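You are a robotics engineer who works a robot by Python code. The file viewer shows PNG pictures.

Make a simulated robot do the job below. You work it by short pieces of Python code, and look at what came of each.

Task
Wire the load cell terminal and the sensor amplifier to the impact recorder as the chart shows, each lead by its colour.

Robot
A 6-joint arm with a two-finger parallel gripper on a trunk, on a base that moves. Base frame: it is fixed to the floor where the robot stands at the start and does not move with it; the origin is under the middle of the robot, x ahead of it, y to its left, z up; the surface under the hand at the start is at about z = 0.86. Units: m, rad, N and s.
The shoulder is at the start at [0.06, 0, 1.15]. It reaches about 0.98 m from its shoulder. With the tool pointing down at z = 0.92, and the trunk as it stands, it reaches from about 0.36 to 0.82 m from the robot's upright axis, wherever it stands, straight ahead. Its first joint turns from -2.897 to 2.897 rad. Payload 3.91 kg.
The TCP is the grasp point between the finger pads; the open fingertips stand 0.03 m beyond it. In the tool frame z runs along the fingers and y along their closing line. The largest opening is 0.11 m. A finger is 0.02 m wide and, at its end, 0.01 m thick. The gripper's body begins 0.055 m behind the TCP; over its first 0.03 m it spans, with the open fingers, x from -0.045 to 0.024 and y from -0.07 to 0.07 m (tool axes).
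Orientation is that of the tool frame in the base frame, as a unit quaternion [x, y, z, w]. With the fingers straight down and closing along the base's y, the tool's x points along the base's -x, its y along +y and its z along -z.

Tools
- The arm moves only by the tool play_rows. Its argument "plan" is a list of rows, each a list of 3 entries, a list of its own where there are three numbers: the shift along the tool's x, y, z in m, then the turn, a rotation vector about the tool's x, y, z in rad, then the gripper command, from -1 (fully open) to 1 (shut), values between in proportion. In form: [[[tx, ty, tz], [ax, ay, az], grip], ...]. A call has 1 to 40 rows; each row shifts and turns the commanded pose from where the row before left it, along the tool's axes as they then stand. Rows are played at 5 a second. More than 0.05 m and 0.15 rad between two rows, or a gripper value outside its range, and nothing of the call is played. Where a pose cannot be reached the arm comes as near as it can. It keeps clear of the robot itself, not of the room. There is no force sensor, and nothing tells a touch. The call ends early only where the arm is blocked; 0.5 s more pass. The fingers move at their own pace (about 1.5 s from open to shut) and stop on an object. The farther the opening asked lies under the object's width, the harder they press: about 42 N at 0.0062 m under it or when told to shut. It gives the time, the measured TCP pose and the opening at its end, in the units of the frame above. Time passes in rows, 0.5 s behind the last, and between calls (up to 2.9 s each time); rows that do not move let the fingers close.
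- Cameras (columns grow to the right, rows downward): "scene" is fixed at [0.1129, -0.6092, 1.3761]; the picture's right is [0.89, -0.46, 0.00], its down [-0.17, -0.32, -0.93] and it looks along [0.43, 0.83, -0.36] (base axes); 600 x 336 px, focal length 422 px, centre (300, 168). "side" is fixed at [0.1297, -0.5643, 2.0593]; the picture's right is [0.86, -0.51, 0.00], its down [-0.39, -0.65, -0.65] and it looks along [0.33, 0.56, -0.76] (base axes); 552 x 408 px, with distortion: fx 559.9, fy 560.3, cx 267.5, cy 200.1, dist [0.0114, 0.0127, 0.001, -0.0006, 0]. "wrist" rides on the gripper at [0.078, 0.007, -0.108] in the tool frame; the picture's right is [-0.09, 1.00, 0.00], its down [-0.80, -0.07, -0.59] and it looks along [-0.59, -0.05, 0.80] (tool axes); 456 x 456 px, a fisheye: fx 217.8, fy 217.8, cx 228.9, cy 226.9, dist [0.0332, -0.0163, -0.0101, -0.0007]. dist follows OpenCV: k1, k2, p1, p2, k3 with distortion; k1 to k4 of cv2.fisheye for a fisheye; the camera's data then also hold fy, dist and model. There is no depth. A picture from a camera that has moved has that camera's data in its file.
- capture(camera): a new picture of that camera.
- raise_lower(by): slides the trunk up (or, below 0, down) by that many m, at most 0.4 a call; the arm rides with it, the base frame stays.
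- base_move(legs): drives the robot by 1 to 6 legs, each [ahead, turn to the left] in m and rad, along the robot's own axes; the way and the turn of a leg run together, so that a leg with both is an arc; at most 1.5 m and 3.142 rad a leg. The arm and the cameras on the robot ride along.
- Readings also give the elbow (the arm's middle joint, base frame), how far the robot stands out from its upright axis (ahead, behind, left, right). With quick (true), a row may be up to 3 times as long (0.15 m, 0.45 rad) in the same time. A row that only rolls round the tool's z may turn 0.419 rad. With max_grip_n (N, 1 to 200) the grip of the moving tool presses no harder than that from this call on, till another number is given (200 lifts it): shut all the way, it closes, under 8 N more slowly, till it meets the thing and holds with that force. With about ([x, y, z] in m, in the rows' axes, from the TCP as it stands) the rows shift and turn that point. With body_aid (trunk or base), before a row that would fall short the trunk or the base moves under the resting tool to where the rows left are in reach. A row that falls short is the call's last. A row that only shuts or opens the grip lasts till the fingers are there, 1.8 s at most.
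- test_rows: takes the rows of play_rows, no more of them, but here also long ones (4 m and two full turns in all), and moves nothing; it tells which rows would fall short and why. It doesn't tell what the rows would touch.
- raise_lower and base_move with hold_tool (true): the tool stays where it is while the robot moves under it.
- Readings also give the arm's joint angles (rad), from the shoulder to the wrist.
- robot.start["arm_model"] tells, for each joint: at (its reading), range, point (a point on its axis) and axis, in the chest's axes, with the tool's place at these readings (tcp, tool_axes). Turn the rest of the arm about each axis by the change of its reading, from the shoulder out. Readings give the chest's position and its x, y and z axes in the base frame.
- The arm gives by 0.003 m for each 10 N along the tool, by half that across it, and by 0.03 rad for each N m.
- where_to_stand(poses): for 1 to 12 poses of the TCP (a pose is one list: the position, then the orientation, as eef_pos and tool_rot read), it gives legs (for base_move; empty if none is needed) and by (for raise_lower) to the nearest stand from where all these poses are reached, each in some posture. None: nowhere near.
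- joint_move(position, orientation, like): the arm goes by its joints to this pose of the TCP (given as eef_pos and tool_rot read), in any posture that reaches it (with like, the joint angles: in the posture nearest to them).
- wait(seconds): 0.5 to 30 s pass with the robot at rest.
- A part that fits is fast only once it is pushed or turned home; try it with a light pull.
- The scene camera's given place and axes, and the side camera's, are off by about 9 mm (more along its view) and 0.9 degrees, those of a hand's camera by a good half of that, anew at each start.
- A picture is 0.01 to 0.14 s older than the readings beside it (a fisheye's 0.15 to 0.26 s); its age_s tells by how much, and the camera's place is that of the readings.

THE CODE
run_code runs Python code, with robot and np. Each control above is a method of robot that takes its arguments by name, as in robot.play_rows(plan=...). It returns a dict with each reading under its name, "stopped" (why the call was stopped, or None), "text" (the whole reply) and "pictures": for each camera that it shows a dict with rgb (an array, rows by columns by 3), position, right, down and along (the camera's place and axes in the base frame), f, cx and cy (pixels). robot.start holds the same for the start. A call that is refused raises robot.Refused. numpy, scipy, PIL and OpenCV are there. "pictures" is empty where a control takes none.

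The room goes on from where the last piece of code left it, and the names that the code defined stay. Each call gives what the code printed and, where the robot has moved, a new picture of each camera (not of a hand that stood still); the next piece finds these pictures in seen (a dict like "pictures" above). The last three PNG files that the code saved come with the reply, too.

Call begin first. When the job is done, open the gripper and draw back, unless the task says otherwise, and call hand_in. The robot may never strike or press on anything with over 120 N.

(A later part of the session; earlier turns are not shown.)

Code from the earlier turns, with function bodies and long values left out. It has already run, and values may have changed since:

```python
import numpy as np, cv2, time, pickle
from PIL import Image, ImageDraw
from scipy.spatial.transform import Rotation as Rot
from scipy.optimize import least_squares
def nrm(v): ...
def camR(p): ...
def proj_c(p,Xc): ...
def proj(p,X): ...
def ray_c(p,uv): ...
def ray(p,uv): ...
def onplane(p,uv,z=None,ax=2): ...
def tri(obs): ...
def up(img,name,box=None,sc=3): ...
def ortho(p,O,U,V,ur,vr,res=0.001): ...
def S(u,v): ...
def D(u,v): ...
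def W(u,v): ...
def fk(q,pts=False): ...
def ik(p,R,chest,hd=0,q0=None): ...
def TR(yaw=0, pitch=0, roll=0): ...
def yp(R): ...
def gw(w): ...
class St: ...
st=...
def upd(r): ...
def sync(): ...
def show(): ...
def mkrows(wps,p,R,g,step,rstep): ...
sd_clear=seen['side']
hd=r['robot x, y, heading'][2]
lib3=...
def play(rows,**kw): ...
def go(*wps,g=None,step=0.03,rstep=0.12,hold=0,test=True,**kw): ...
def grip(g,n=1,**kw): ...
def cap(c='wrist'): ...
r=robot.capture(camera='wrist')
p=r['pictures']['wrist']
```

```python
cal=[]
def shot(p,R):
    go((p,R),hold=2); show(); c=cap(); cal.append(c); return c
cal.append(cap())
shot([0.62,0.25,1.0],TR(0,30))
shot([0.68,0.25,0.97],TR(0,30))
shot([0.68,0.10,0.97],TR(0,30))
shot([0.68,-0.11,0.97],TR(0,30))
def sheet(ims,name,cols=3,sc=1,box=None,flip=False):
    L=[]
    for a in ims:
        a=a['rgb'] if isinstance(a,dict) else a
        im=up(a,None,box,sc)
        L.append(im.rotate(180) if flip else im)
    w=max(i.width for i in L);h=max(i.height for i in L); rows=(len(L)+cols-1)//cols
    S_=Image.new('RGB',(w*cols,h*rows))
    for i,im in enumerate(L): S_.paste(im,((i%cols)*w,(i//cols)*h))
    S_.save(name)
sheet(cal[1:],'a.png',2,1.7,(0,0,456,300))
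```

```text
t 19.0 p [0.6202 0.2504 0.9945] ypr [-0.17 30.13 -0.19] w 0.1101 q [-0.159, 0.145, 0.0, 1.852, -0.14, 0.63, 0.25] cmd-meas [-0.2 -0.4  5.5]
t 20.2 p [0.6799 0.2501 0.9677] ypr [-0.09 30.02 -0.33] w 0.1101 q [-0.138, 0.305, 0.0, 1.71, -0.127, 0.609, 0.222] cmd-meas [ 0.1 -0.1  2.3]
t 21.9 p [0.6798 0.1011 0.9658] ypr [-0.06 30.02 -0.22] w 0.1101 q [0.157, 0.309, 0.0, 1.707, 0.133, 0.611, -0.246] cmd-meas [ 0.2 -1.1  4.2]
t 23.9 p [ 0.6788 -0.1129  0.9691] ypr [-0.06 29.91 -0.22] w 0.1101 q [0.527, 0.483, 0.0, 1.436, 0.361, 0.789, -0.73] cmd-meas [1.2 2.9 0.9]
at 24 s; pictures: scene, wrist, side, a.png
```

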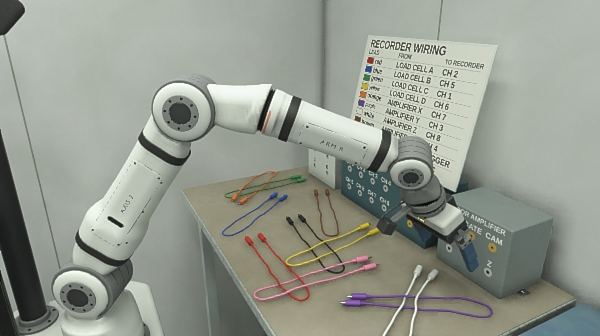

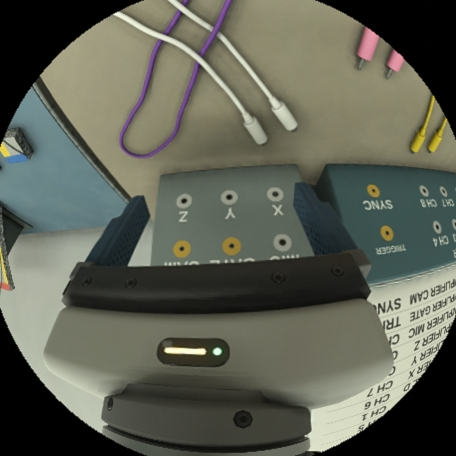

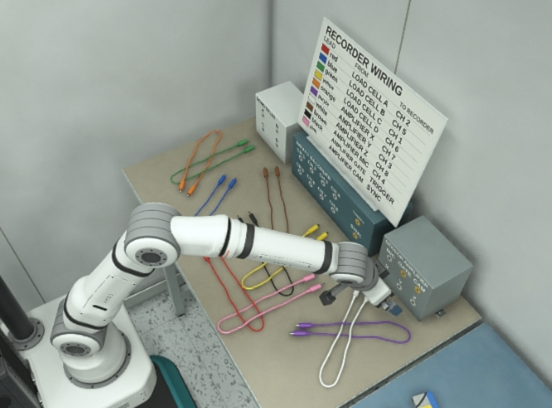

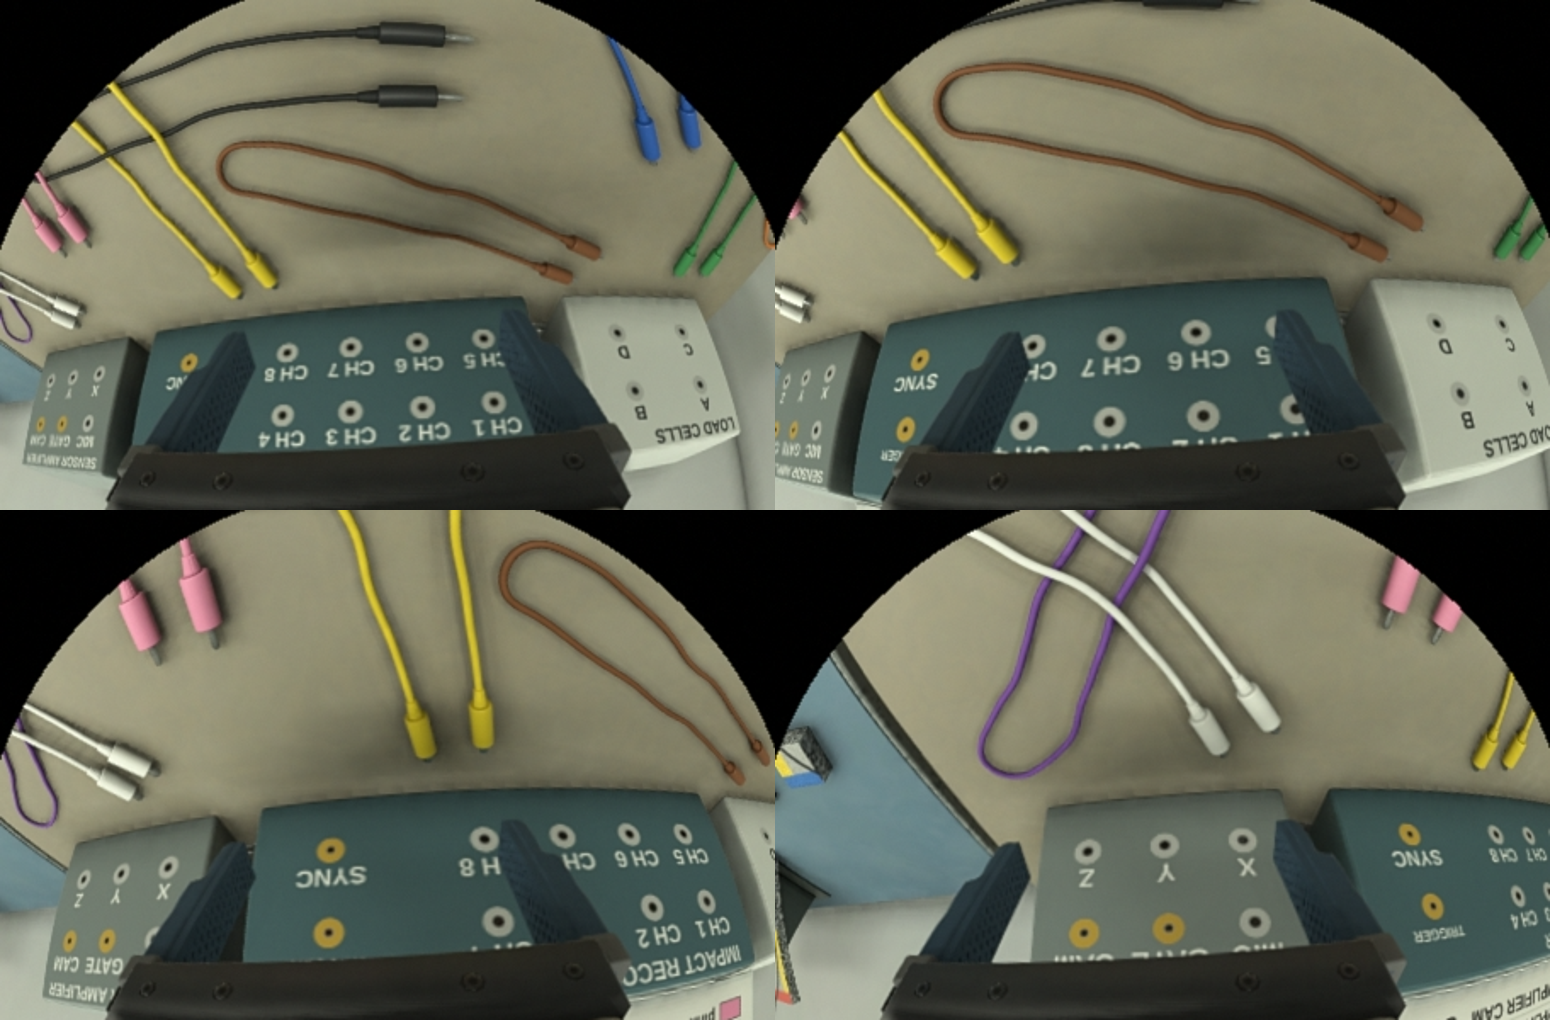

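```python
shot([0.62,-0.06,1.0],TR(-25,40))
shot([0.62,0.0,1.0],TR(25,40))
shot([0.62,0.10,0.97],TR(0,45,0))
shot([0.62,0.15,1.0],TR(0,35,25))
shot([0.62,0.25,1.0],TR(0,35,-25))
shot([0.64,0.30,0.97],TR(-25,35,0))
shot([0.64,0.36,0.97],TR(25,35,0))
shot([0.68,0.42,0.97],TR(0,30,0))
shot([0.68,0.50,0.97],TR(0,30,0))
shot([0.60,0.45,1.02],TR(0,45,0))
shot([0.58,0.30,1.0],TR(0,15,0))
shot([0.55,0.20,1.05],TR(0,50,0))
sheet(cal[5:],'a.png',4,1,(0,0,456,300))
```

```text
t 25.4 p [ 0.6196 -0.0606  0.9988] ypr [-25.25  40.16  -0.12] w 0.1101 q [0.408, 0.195, 0.0, 1.836, -0.056, 0.41, 0.072] cmd-meas [0.4 0.6 1.2]
t 27.7 p [0.6192 0.0012 0.9978] ypr [24.93 40.   -0.1 ] w 0.1101 q [0.506, 0.25, 0.0, 1.761, 0.773, 0.84, -1.395] cmd-meas [ 0.8 -1.2  2.2]
t 29.0 p [0.6216 0.0993 0.9666] ypr [-0.26 45.03 -0.02] w 0.1101 q [0.199, 0.119, 0.0, 2.061, 0.644, 0.234, -0.771] cmd-meas [-1.6  0.7  3.4]
t 30.5 p [0.6192 0.1495 0.9977] ypr [-0.13 35.25 24.76] w 0.1101 q [0.234, 0.14, 0.0, 1.923, 0.833, 0.684, -0.653] cmd-meas [0.8 0.5 2.3]
t 32.8 p [0.6201 0.2488 0.9959] ypr [ -0.19  35.2  -25.02] w 0.1101 q [-0.316, 0.169, 0.0, 1.89, -0.85, 0.744, 0.723] cmd-meas [-0.1  1.2  4.1]
t 34.6 p [0.6402 0.2986 0.9662] ypr [-25.14  34.9    0.16] w 0.1101 q [-0.351, 0.271, 0.0, 1.791, -0.649, 0.733, 1.201] cmd-meas [-0.2  1.4  3.8]
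t 36.6 p [0.6413 0.3596 0.9657] ypr [25.18 35.18 -0.1 ] w 0.1101 q [-0.274, 0.243, 0.0, 1.831, 0.211, 0.469, -0.326] cmd-meas [-1.3  0.4  4.3]
t 37.9 p [0.6798 0.4174 0.9684] ypr [-0.06 30.02 -0.22] w 0.1101 q [-0.445, 0.421, 0.0, 1.538, -0.333, 0.73, 0.639] cmd-meas [0.2 2.6 1.6]
t 39.0 p [0.6822 0.4979 0.9659] ypr [ 0.05 30.02 -0.25] w 0.1101 q [-0.565, 0.522, 0.0, 1.381, -0.379, 0.822, 0.761] cmd-meas [-2.2  2.1  4.1]
t 40.3 p [0.6022 0.4505 1.0162] ypr [-0.19 45.18 -0.17] w 0.1101 q [-0.62, 0.197, 0.0, 1.813, -0.815, 0.606, 1.182] cmd-meas [-2.2 -0.5  3.8]
t 42.0 p [0.5792 0.2979 0.9942] ypr [-0.21 15.06  0.14] w 0.1101 q [-0.253, 0.171, 0.0, 1.761, -0.077, 0.958, 0.291] cmd-meas [0.8 2.1 5.8]
t 43.8 p [0.5498 0.1986 1.0481] ypr [-0.   50.05  0.  ] w 0.1101 q [-0.054, -0.182, 0.0, 2.185, -0.148, 0.267, 0.175] cmd-meas [0.2 1.4 1.9]
at 44 s; pictures: scene, wrist, side, a.png
```

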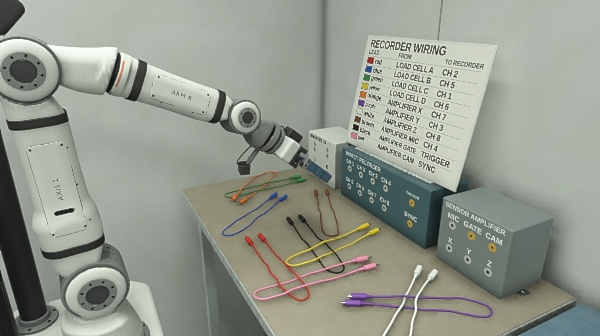

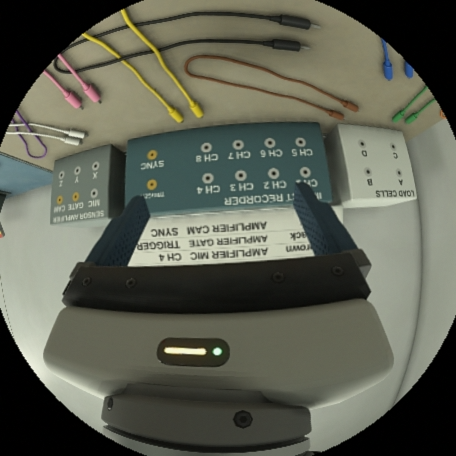

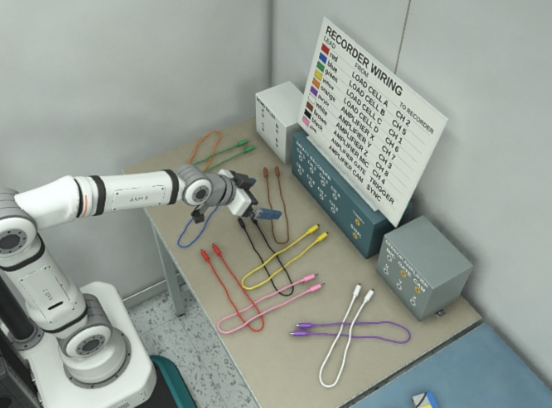

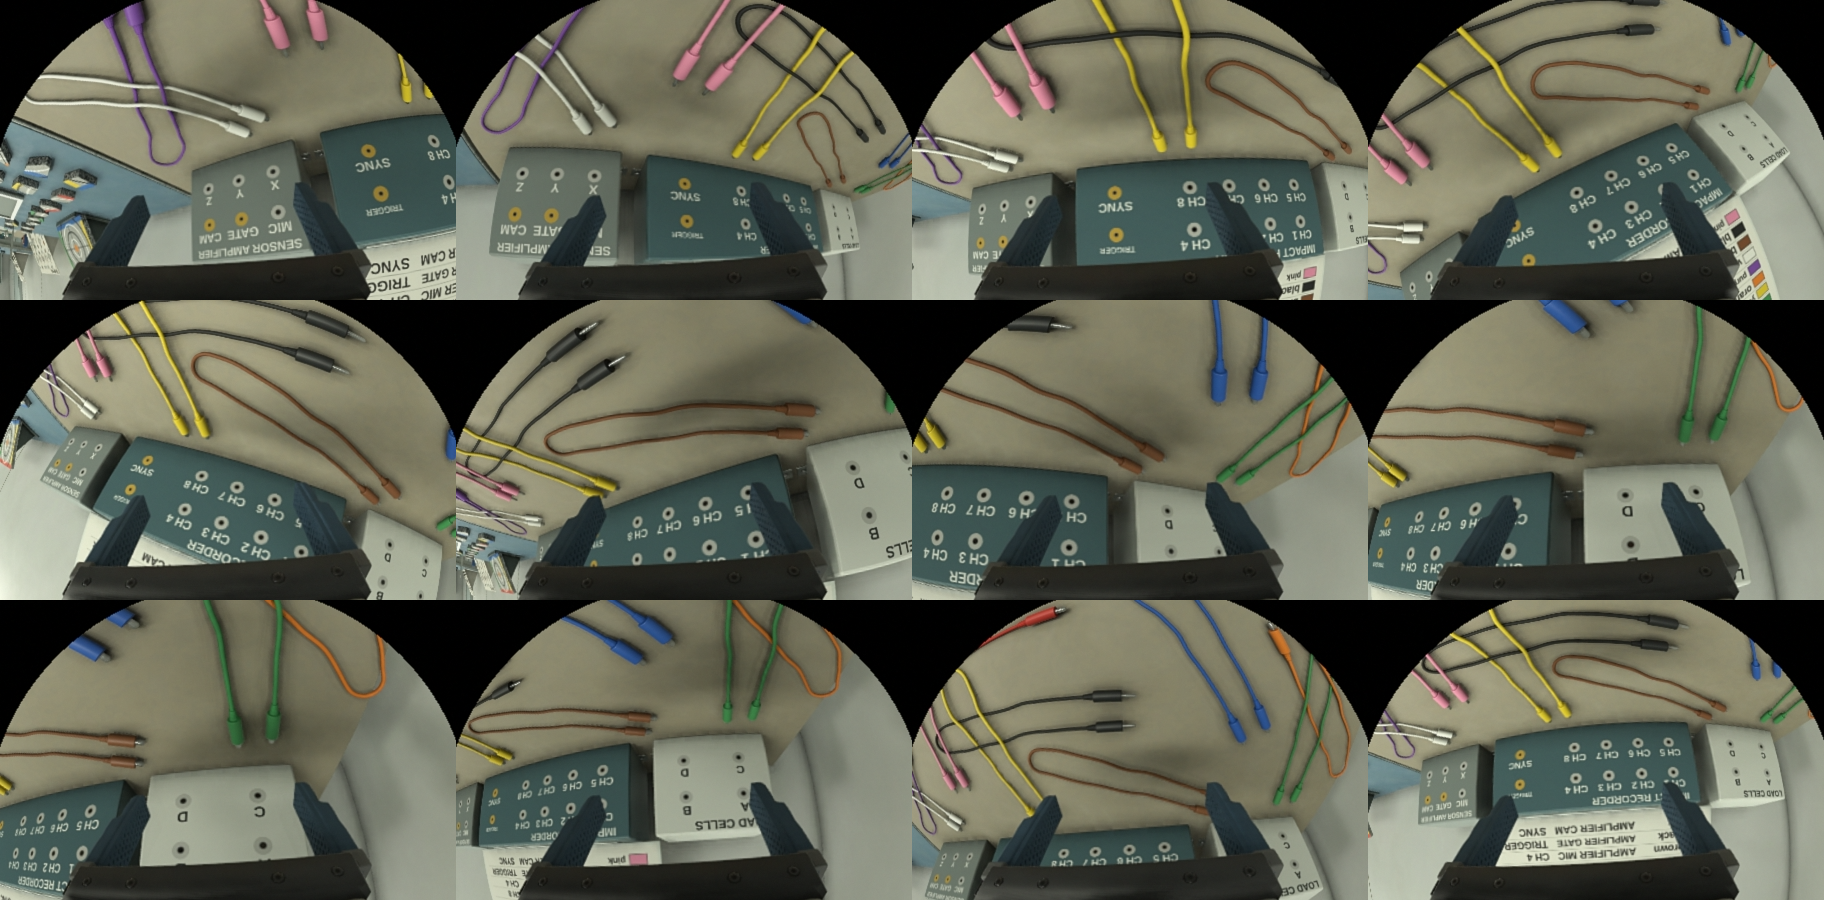

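```python
pickle.dump(cal,open('cal.pkl','wb'))
h0={'CH5':(296,169),'CH6':(269,170),'CH7':(240,172),'CH8':(210,174),'CH1':(299,193),'CH2':(273,195),'CH3':(242,197),'CH4':(211,200),'SYNC':(161,180),'TRIG':(158,203),'D':(355,169),'C':(387,170),'B':(362,192),'A':(394,191),'X':(107,187),'Y':(90,189),'Z':(74,192),'MIC':(101,209),'GATE':(84,212),'CAM':(68,214)}
for k,(a,b) in {'CH7':((240,172),(350/1.7,347/1.7)),'D':((355,169),(617/1.7,332/1.7)),'X':((107,187),(128/1.7,373/1.7))}.items():
    print(k,tri([(cal[0],a),(cal[1],b)]))
print(tri([(cal[0],h0['X']),(cal[4],(275,194))]),tri([(cal[0],h0['Z']),(cal[4],(184,201))]))
print(tri([(cal[0],h0['D']),(cal[13],(183,201))]),tri([(cal[0],h0['C']),(cal[13],(258,195))]))
SK={k:onplane(cal[0],v,0.775,0) for k,v in h0.items()}
for k,v in SK.items(): print(k,v)
ims=[ortho(c,[0.775,0,0],[0,-1,0],[0,0,-1],(-0.65,0.25),(-1.02,-0.82),0.001) for c in cal]
sheet(ims,'a.png',2,1)
```

```text
CH7 (array([0.7577, 0.2119, 0.9013]), [0.59, 0.8])
D (array([0.7778, 0.4596, 0.8886]), [0.03, 0.04])
X (array([ 0.8471, -0.1291,  0.8426]), [4.34, 4.87])
(array([ 0.7574, -0.0659,  0.8999]), [0.12, 0.24]) (array([ 0.7574, -0.1655,  0.8983]), [0.51, 1.07])
(array([0.7587, 0.4459, 0.9016]), [0.64, 1.19]) (array([0.754 , 0.527 , 0.9048]), [0.91, 1.85])
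CH5 [0.775  0.3242 0.889 ]
CH6 [0.775  0.2697 0.8886]
CH7 [0.775  0.2128 0.889 ]
CH8 [0.775  0.1541 0.8878]
CH1 [0.775  0.3187 0.9451]
CH2 [0.775  0.2693 0.9464]
CH3 [0.775  0.2127 0.9463]
CH4 [0.775  0.1561 0.9476]
SYNC [0.775  0.0527 0.8893]
TRIG [0.775  0.0529 0.9435]
D [0.775  0.4577 0.8907]
C [0.775  0.5474 0.8911]
B [0.775  0.4535 0.948 ]
A [0.775  0.5413 0.9467]
X [ 0.775  -0.0808  0.8865]
Y [ 0.775  -0.1324  0.8834]
Z [ 0.775  -0.1865  0.8828]
MIC [ 0.775  -0.0823  0.942 ]
GATE [ 0.775  -0.1314  0.9437]
CAM [ 0.775  -0.1848  0.943 ]
at 44 s; pictures: a.png
```

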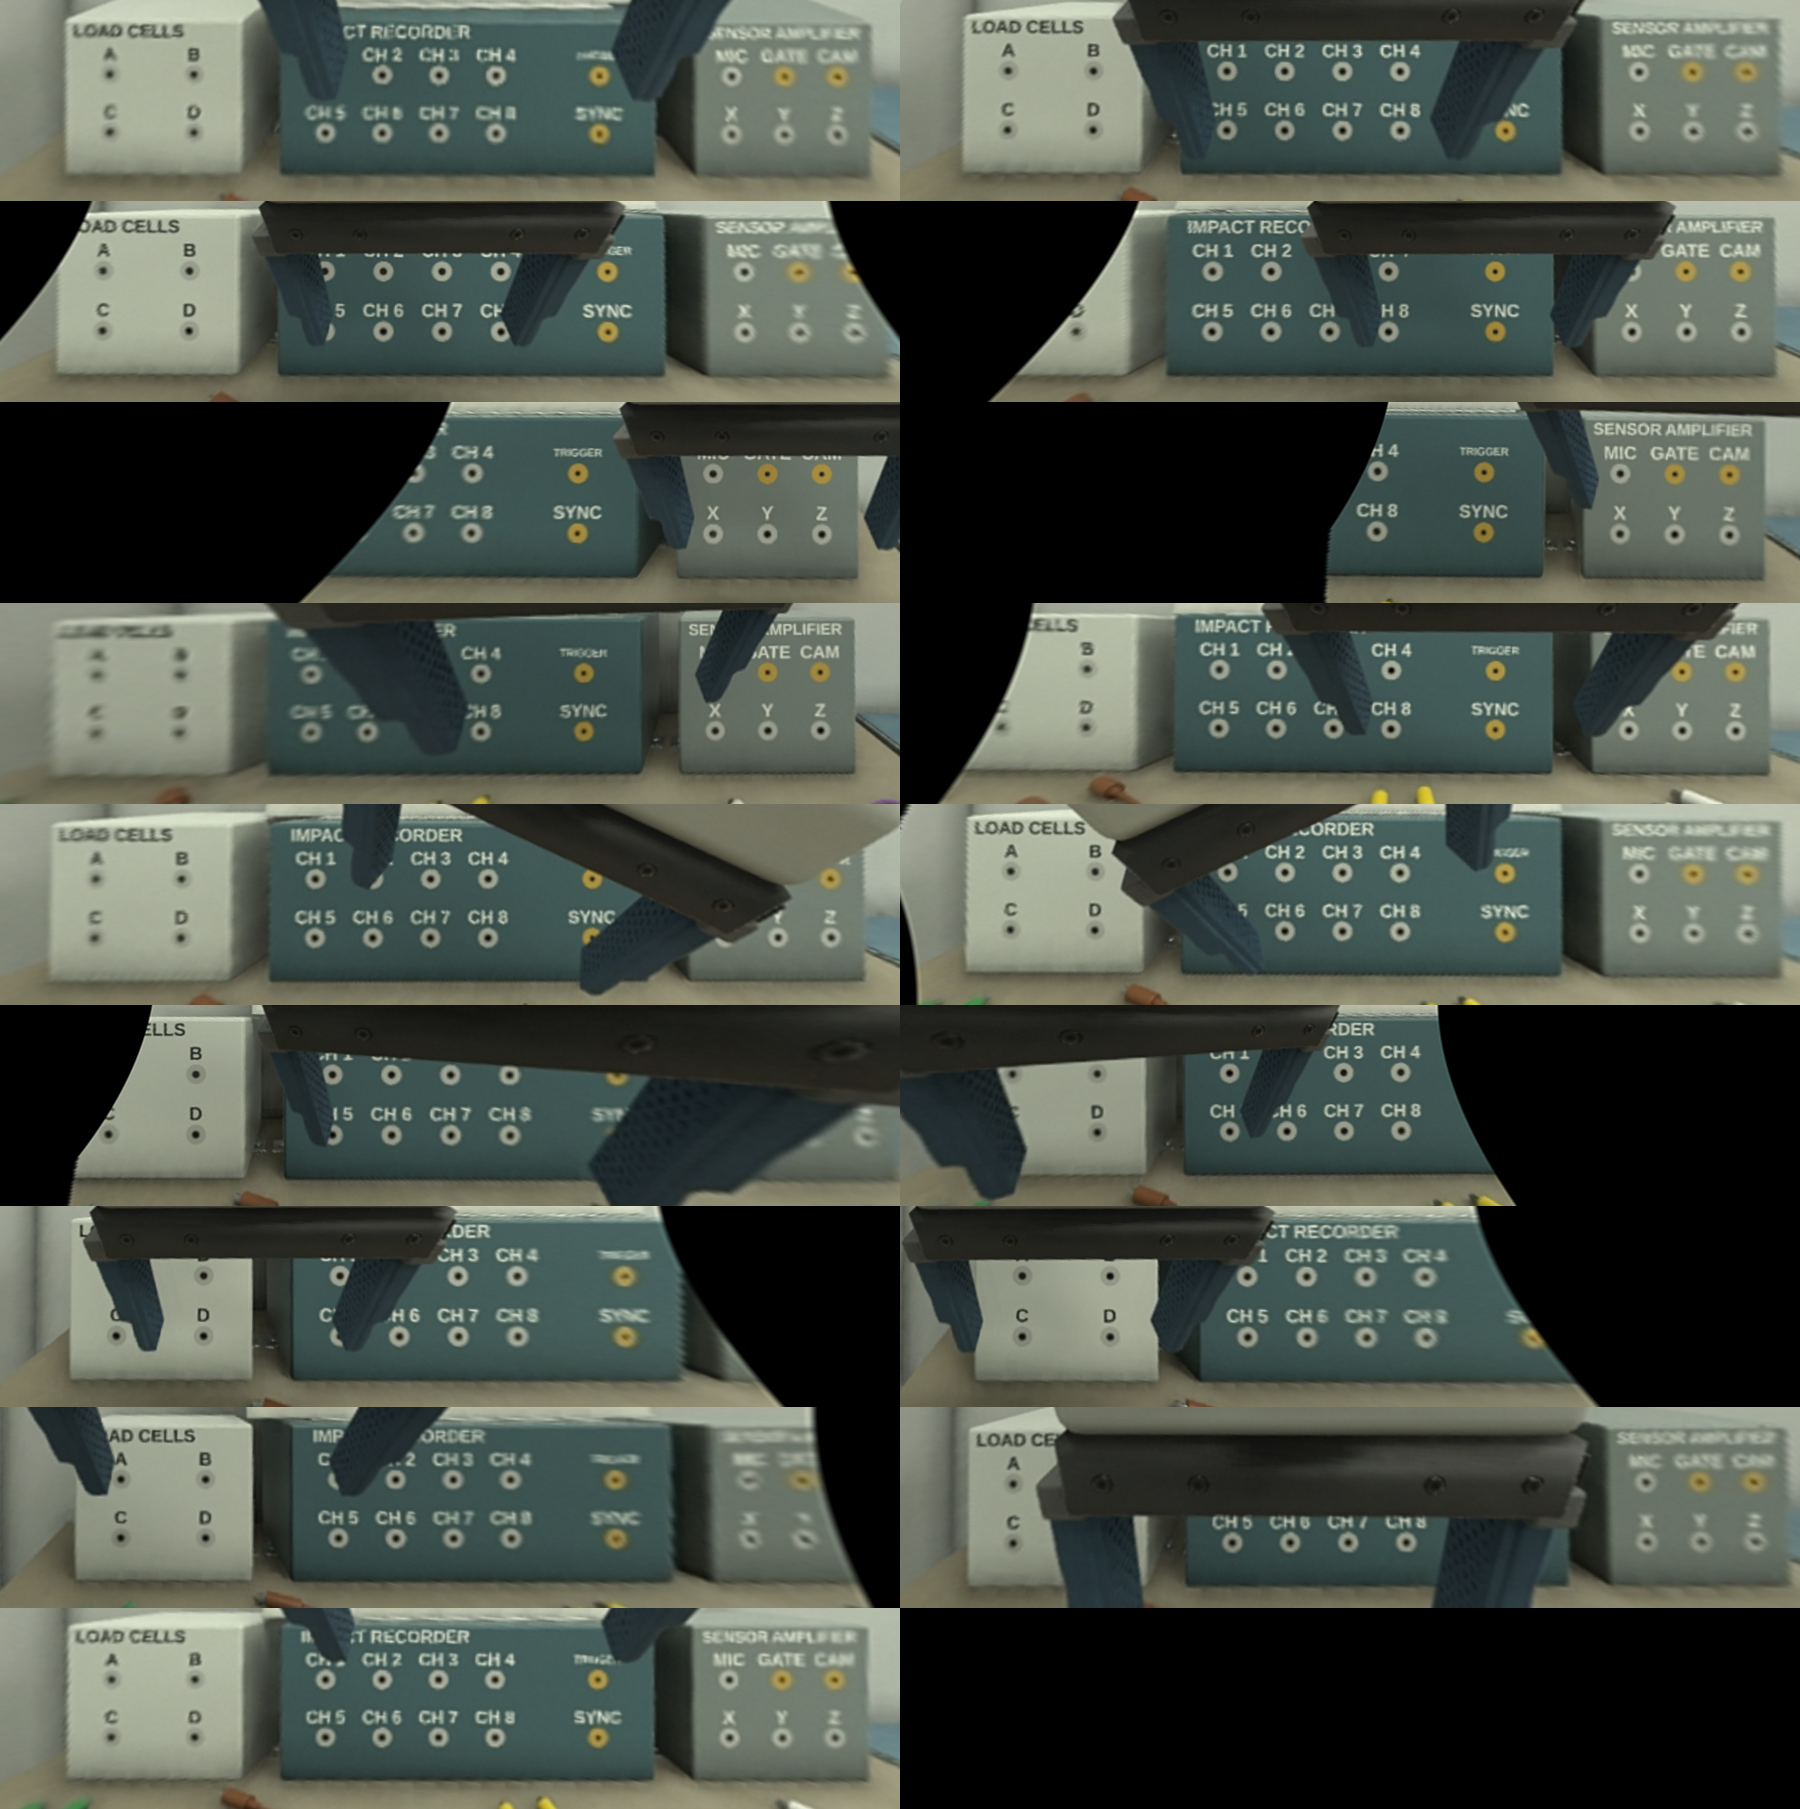

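```python
h0['CH1']=(301.5,193)
SK={k:onplane(cal[0],v,0.757,0) for k,v in h0.items()}
gm=np.zeros((456,456),np.uint8)
cv2.fillPoly(gm,[np.array([(0,456),(0,330),(60,285),(85,255),(130,195),(148,192),(153,210),(135,262),(305,258),(290,200),(292,180),(312,180),(332,200),(362,245),(380,290),(456,330),(456,456)],np.int32)],1)
yy,xx=np.mgrid[:456,:456]; gm[np.hypot(xx-228.9,yy-226.9)>228]=1
def det_sock(c,X,sr=0.009,res=0.00025):
    H=sr+0.008
    im=ortho(c,X,[0,1,0],[0,0,1],(-H,H+res/2),(-H,H+res/2),res).astype(np.float32)
    g=im[...,0]*0.6+im[...,1]*0.4
    n=int(round(0.0075/res)); a=np.arange(-n,n+1)*res; rr=np.hypot(*np.meshgrid(a,a))
    dist=np.linalg.norm(X-c['position']); s=max(0.0007,dist/218*0.7)
    T=(1/(1+np.exp(-(rr-0.003)/s*1.7))).astype(np.float32); M=(rr<=0.0072).astype(np.float32)
    Tm=(T-(T*M).sum()/M.sum())*M
    num=cv2.matchTemplate(g,Tm,cv2.TM_CCORR); s1=cv2.matchTemplate(g,M,cv2.TM_CCORR); s2=cv2.matchTemplate(g*g,M,cv2.TM_CCORR)
    ncc=num/np.sqrt(np.maximum(s2-s1*s1/M.sum(),1e-3)*(Tm*Tm).sum())
    sc_=num*(ncc>0.5)
    i,j=np.unravel_index(sc_.argmax(),sc_.shape)
    if i in(0,ncc.shape[0]-1) or j in(0,ncc.shape[1]-1): return None
    di=0.5*(num[i-1,j]-num[i+1,j])/(num[i-1,j]-2*num[i,j]+num[i+1,j]); dj=0.5*(num[i,j-1]-num[i,j+1])/(num[i,j-1]-2*num[i,j]+num[i,j+1])
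    Y=X+np.array([0,-H+(j+dj+n)*res,-H+(i+di+n)*res])
    return proj(c,Y),float(ncc[i,j]),Y
def collect(cams,SK,sr=0.009):
    obs=[]
    for i,c in enumerate(cams):
        for k,X in SK.items():
            uv=proj(c,X)
            if not(5<uv[0]<450 and 5<uv[1]<450) or gm[int(uv[1]),int(uv[0])]: continue
            if np.linalg.norm(X-c['position'])>0.48: continue
            d=det_sock(c,X,sr)
            if d and d[1]>0.75 and not gm[int(d[0][1]),int(d[0][0])]: obs.append((i,k,d[0]))
    return obs
obs=collect(cal,SK); print(len(obs),[sum(o[0]==i for o in obs) for i in range(len(cal))])
# nominal mount
Rm0=Rot.from_matrix([c['tR'].T@camR(c) for c in cal]).mean().as_matrix(); tm0=np.mean([c['tR'].T@(c['position']-c['tp']) for c in cal],0)
print(tm0,np.std([c['tR'].T@(c['position']-c['tp']) for c in cal],0))
keys=list(SK)
def ba(obs,cams,mode='meas',sp=0.001,srot=0.003,verbose=True):
    N=len(cams); I=np.array([o[0] for o in obs]); K=np.array([keys.index(o[1]) for o in obs]); UV=np.array([o[2] for o in obs])
    if mode=='meas':
        TRs=np.array([camR(c)@Rm0.T for c in cams]); TP=np.array([c['tp'] for c in cams])
    else:
        TRs=np.array([c['cR'] for c in cams]); TP=np.array([c['cp'] for c in cams])
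    def f(x):
        Rm=Rm0@Rot.from_rotvec(x[:3]).as_matrix(); tm=tm0+x[3:6]; X=x[6:66].reshape(20,3); d=x[66:].reshape(N,6)
        Rt=Rot.from_rotvec(d[:,3:]).as_matrix()@TRs; Pt=TP+d[:,:3]
        Rc=Rt@Rm; Pc=Pt+Rt@tm
        Xc=np.einsum('nji,nj->ni',Rc[I],X[K]-Pc[I])
        e=(proj_c(cams[0],Xc)-UV)/0.15
        return np.r_[e.ravel(),(d[:,:3]/sp).ravel(),(d[:,3:]/srot).ravel(),x[:3]/0.01,x[3:6]/0.004]
    x0=np.r_[np.zeros(6),np.array([SK[k] for k in keys]).ravel(),np.zeros(6*N)]
    r=least_squares(f,x0,loss='soft_l1',f_scale=2,x_scale=0.001)
    x=r.x; e=f(x)[:2*len(obs)]*0.15
    cov=np.linalg.inv(r.jac.T@r.jac); sdv=np.sqrt(np.diag(cov))
    if verbose:
        print(mode,'cost',r.cost,'rms',e.std(),'med',np.median(abs(e)),'mount',np.degrees(x[:3]),x[3:6]*1000,'sd',np.degrees(sdv[:3]),sdv[3:6]*1000)
        d=x[66:].reshape(N,6); print('pose dev',d[:,:3].std(0)*1000,np.degrees(d[:,3:].std(0)))
    return x,e
x,e=ba(obs,cal,'meas'); x2,e2=ba(obs,cal,'cmd')
for i,k in enumerate(keys): print(k,x[6+3*i:9+3*i],x2[6+3*i:9+3*i])
```

```text
205 [12, 17, 15, 14, 11, 10, 12, 15, 12, 16, 8, 9, 9, 12, 11, 6, 16]
[ 0.0777  0.007  -0.1086] [0.0008 0.001  0.0009]
meas cost 24.147838622575954 rms 0.026717432002035607 med 0.0156734534254781 mount [-0.5744  0.1897 -0.12  ] [ 0.5127  7.5135 -1.4808] sd [0.1545 0.1011 0.1008] [1.1683 1.0355 1.2078]
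pose dev [0.5089 0.4915 0.8829] [0.1033 0.0808 0.056 ]
cmd cost 39.14462833216333 rms 0.02829400969764653 med 0.0174459259707902 mount [-0.4081  0.2523 -0.0956] [-0.4867  7.401   0.8796] sd [0.1631 0.1045 0.0973] [1.1662 1.0589 1.2192]
pose dev [0.8954 0.8877 0.9216] [0.1565 0.1099 0.0941]
CH5 [0.7569 0.3279 0.9032] [0.7584 0.3294 0.9044]
CH6 [0.757  0.2739 0.9032] [0.7586 0.2754 0.9042]
CH7 [0.7571 0.2199 0.9032] [0.7588 0.2213 0.9041]
CH8 [0.7571 0.1659 0.9033] [0.7589 0.1672 0.904 ]
CH1 [0.7568 0.328  0.9582] [0.7585 0.3293 0.9595]
CH2 [0.7569 0.274  0.9582] [0.7586 0.2753 0.9594]
CH3 [0.757  0.22   0.9583] [0.7589 0.2212 0.9592]
CH4 [0.7571 0.166  0.9583] [0.7592 0.1671 0.9591]
SYNC [0.7574 0.0678 0.9033] [0.7594 0.0691 0.9038]
TRIG [0.7572 0.0679 0.9584] [0.7595 0.0691 0.9589]
D [0.7566 0.4529 0.9032] [0.7578 0.4547 0.9047]
C [0.7564 0.5328 0.9031] [0.7576 0.5348 0.9048]
B [0.7565 0.453  0.9581] [0.758  0.4546 0.9598]
A [0.7563 0.5329 0.9581] [0.7577 0.5347 0.96  ]
X [ 0.7574 -0.0572  0.9034] [ 0.7596 -0.0558  0.9035]
Y [ 0.7575 -0.1072  0.9034] [ 0.7599 -0.1057  0.9034]
Z [ 0.7577 -0.1573  0.9034] [ 0.7602 -0.1558  0.9033]
MIC [ 0.7573 -0.0571  0.9585] [ 0.7598 -0.0559  0.9586]
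GATE [ 0.7575 -0.1072  0.9585] [ 0.76   -0.1059  0.9585]
CAM [ 0.7576 -0.1572  0.9585] [ 0.7602 -0.1558  0.9583]
at 44 s; pictures: none, as the robot has not moved
```

```python
import copy
cal_b=[dict(c) for c in cal]
for c in cal_b: c['tp']=c['position']-camR(c)@Rm0.T@tm0
x3,e3=ba(obs,cal_b,'meas')
print((x3[66:].reshape(-1,6)*1000).round(1))
print((x[66:].reshape(-1,6)*1000).round(1)[:,:3])
for i in range(3):
    c=cap(); print(c['position'],c['along'])
for i in range(3):
    r=upd(robot.wait(seconds=0.5)); print(st.p, cap()['position'])
go(([0.50,0.2,1.05],TR(0,0)),hold=1)
fing=[]
for w in (0.11,0.08,0.05,0.03,0.014,0.0):
    grip(gw(w)); robot.wait(seconds=0.5); c=cap(); fing.append(c); print(c['w'])
sheet(fing,'a.png',2,3,(80,160,380,300))
```

```text
meas cost 30.313514705081644 rms 0.027143651300098565 med 0.015871030078201898 mount [-0.5794  0.2009 -0.04  ] [-0.8486  8.2561 -1.3949] sd [0.155  0.1041 0.0995] [1.2072 1.1398 1.2548]
pose dev [0.7179 0.8238 0.9036] [0.1125 0.0811 0.0517]
[[-0.9  0.5 -0.4 -0.9  5.   0.6]
 [ 0.   0.7 -0.7 -0.6  0.2 -0.7]
 [-0.4 -0.4 -0.3 -0.4  0.7  0.6]
 [ 0.4  0.3 -0.4  1.2  0.2 -0.8]
 [ 0.1  0.6  0.9 -1.1 -0.7  1.3]
 [ 1.8 -0.3 -0.8 -3.4  0.   0.3]
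 [-0.2 -1.1  0.3  1.2 -0.5 -0.9]
 [ 0.4  1.7 -0.3 -2.9 -0.3  0.4]
 [-0.6 -0.5  0.1  0.2 -0.3 -0.6]
 [-0.7 -1.   2.2 -1.5 -0.7 -0.9]
 [-0.1 -0.5 -0.7  3.5  0.6 -0. ]
 [-0.1  0.3 -0.2  1.2 -0.5 -2. ]
 [ 0.2  0.2 -1.  -0.1  0.6 -0.2]
 [ 1.1 -0.7 -1.  -1.7 -0.4 -0.9]
 [-0.4 -0.6  1.5  0.7 -1.   0.4]
 [ 0.9  1.9  1.4  4.2 -2.3  1.5]
 [-1.1 -0.3  0.4  1.9  0.3  1. ]]
[[-1.   0.8 -0.5]
 [ 0.5  0.3 -0.6]
 [ 0.2 -0.6 -0.3]
 [ 0.  -0.3  1.2]
 [-0.4  0.8 -0.8]
 [ 0.5  0.  -1. ]
 [ 0.1 -0.6  0.8]
 [ 0.2  0.2  0.2]
 [-0.3  0.6  0.2]
 [ 0.6  0.   0.8]
 [ 0.3 -0.6 -0.2]
 [-0.3 -0.5  0.5]
 [ 0.7  0.8 -2.1]
 [-0.3  0.1 -0.9]
 [-0.7 -0.1  1.3]
 [ 0.5 -0.4  1.1]
 [-0.8 -0.3  0.1]]
[0.4173 0.2057 1.0577] [ 0.9967 -0.0533 -0.062 ]
[0.4173 0.2057 1.0577] [ 0.9967 -0.0533 -0.062 ]
[0.4173 0.2057 1.0577] [ 0.9967 -0.0533 -0.062 ]
[0.5498 0.1987 1.0482] [0.4173 0.2059 1.0579]
[0.5498 0.1987 1.0482] [0.4173 0.2059 1.0579]
[0.5498 0.1987 1.0482] [0.4173 0.2059 1.0579]
0.1101
0.0801
0.0501
0.03
0.0141
0.0
at 55 s; pictures: scene, wrist, side, a.png
```

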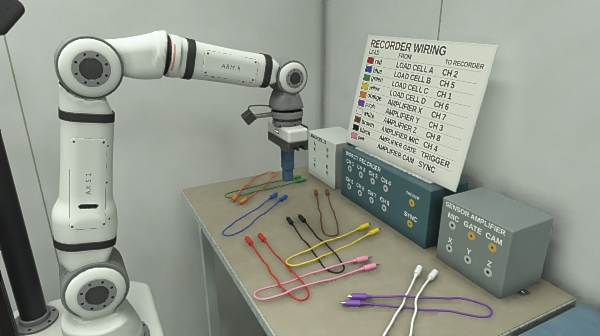

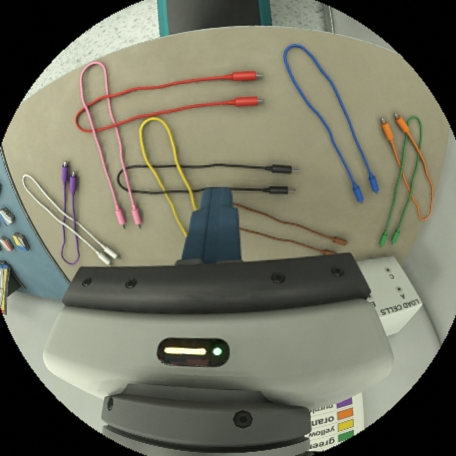

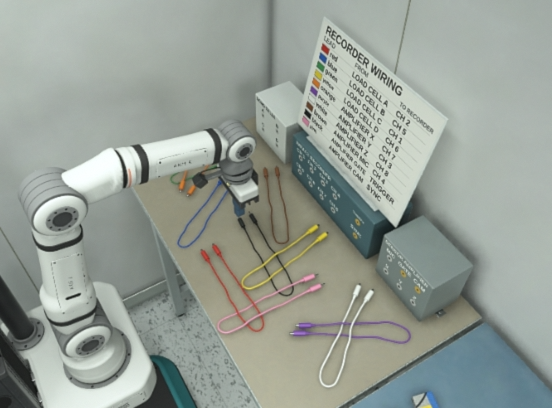

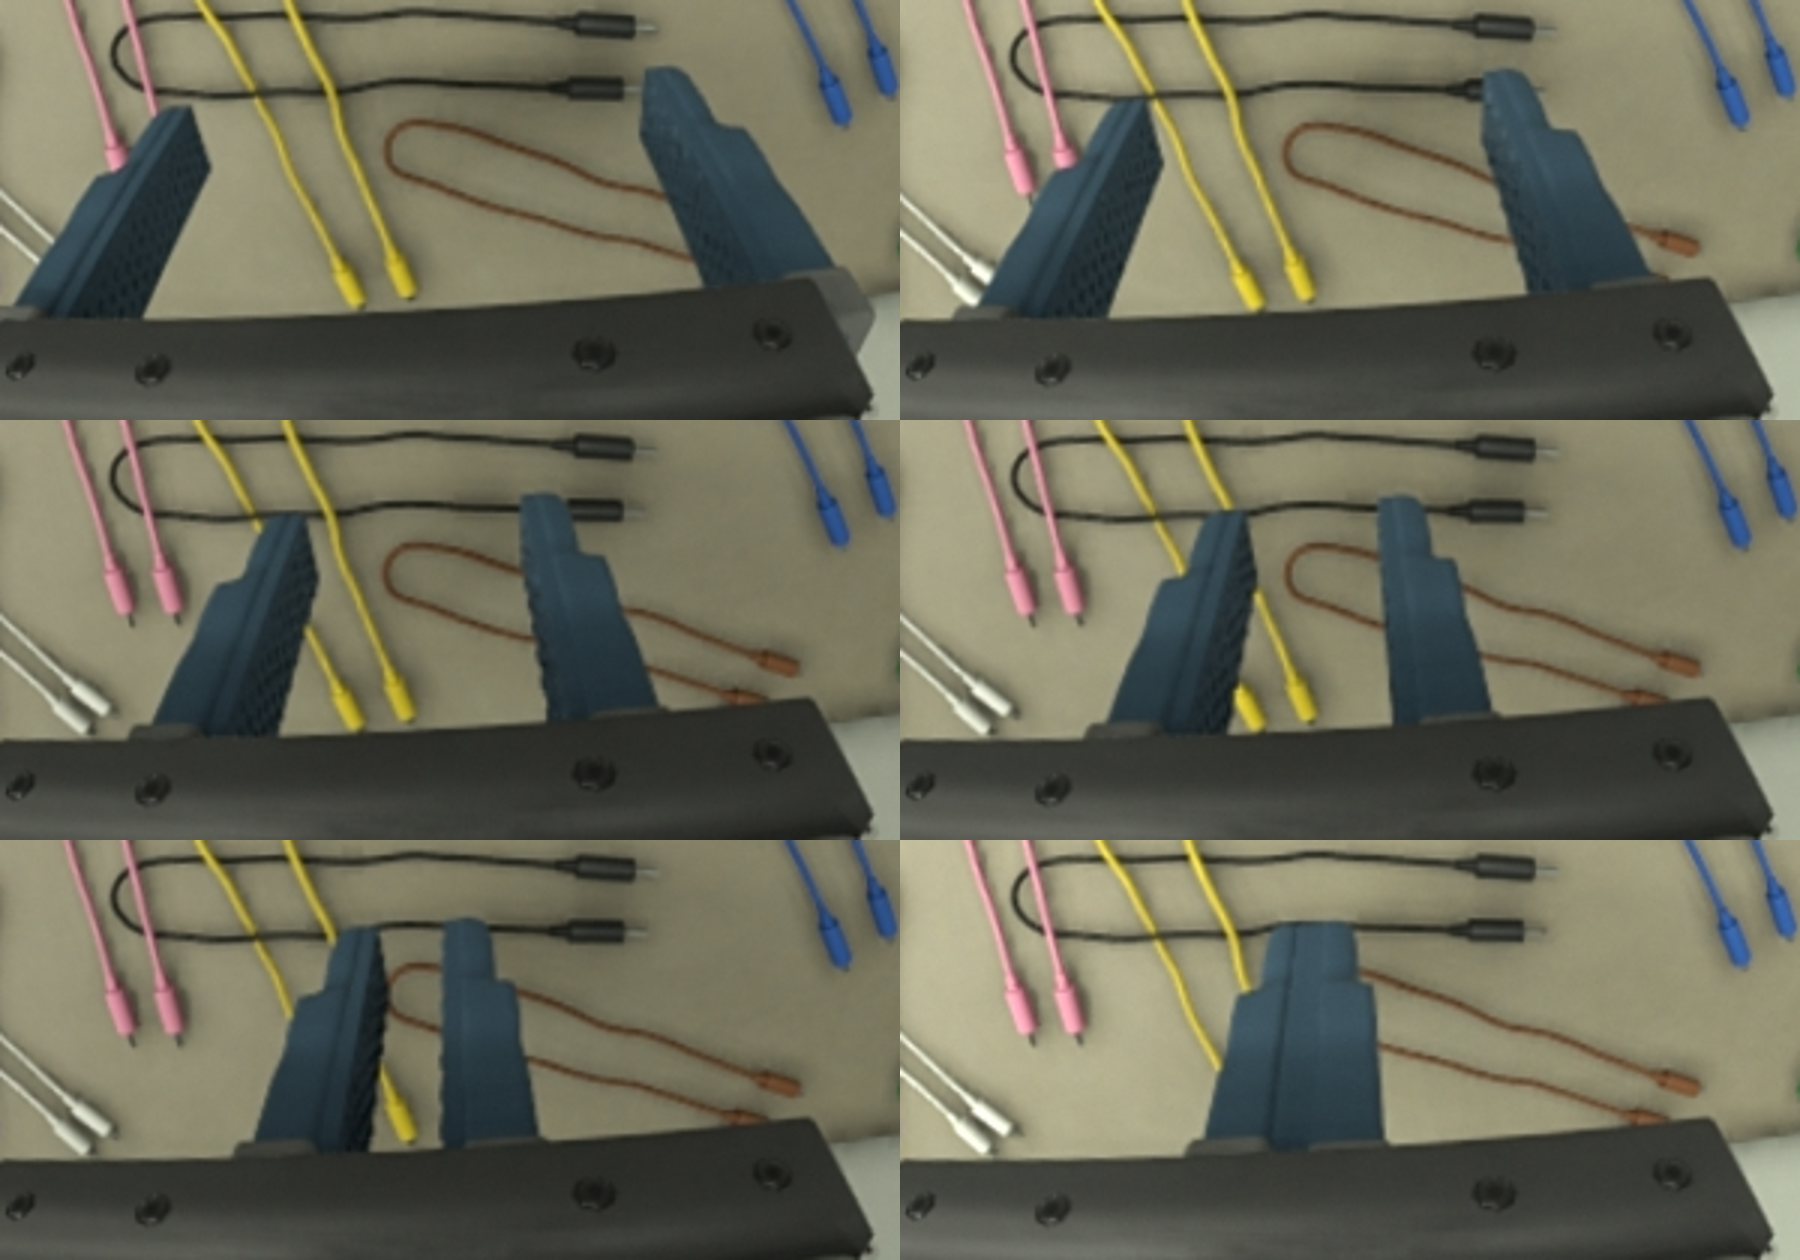

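```python
cal_c=[dict(c) for c in cal]
for c,b in zip(cal_c,cal_b): c['tp']=(c['tp']+b['tp'])/2
x4,e4=ba(obs,cal_c,'meas',sp=0.0007,srot=0.0018)
Rm=Rm0@Rot.from_rotvec(x4[:3]).as_matrix(); tm=tm0+x4[3:6]
SK={k:x4[6+3*i:9+3*i] for i,k in enumerate(keys)}
def setcam(c,Rc,Pc):
    d=dict(c); d['position']=np.array(Pc); d['right'],d['down'],d['along']=Rc.T; return d
def toolcam(c): return setcam(c,Rm,tm)
def draw(c,lines,box,sc=6,cols=None):
    im=up(c['rgb'],None,box,sc); d=ImageDraw.Draw(im)
    for i,L in enumerate(lines):
        L=np.asarray(L,float)
        if L.ndim==1:
            q=(proj(c,L)+0.5-box[:2])*sc; d.ellipse([q[0]-2,q[1]-2,q[0]+2,q[1]+2],outline=(255,0,0)); continue
        Q=np.concatenate([np.linspace(L[j],L[j+1],6) for j in range(len(L)-1)])
        q=(proj(c,Q)+0.5-box[:2])*sc; d.line([tuple(a) for a in q],fill=(cols[i] if cols else (255,0,0)),width=1)
    return np.array(im)
def fingl(w):
    L=[]
    for s in (-1,1):
        y=s*w/2; y2=s*(w/2+0.01)
        L+=[[(0.01,y,-0.04),(0.01,y,0.03),(-0.01,y,0.03),(-0.01,y,-0.04)],[(0.01,y,0.03),(0.01,y2,0.03),(0.01,y2,0.0)]]
    return L
sheet([draw(toolcam(c),fingl(c['w']),(110,170,350,280),7) for c in (fing[0],fing[3],fing[5])],'a.png',1)
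```

```text
meas cost 40.325931059125566 rms 0.03048139640224845 med 0.018802092119614144 mount [-0.5982  0.1991 -0.0842] [-0.0256  8.1497 -1.4605] sd [0.1072 0.0752 0.0715] [0.892  0.799  0.9031]
pose dev [0.5188 0.5008 0.8252] [0.1005 0.0602 0.0437]
at 55 s; pictures: none, as the robot has not moved
```

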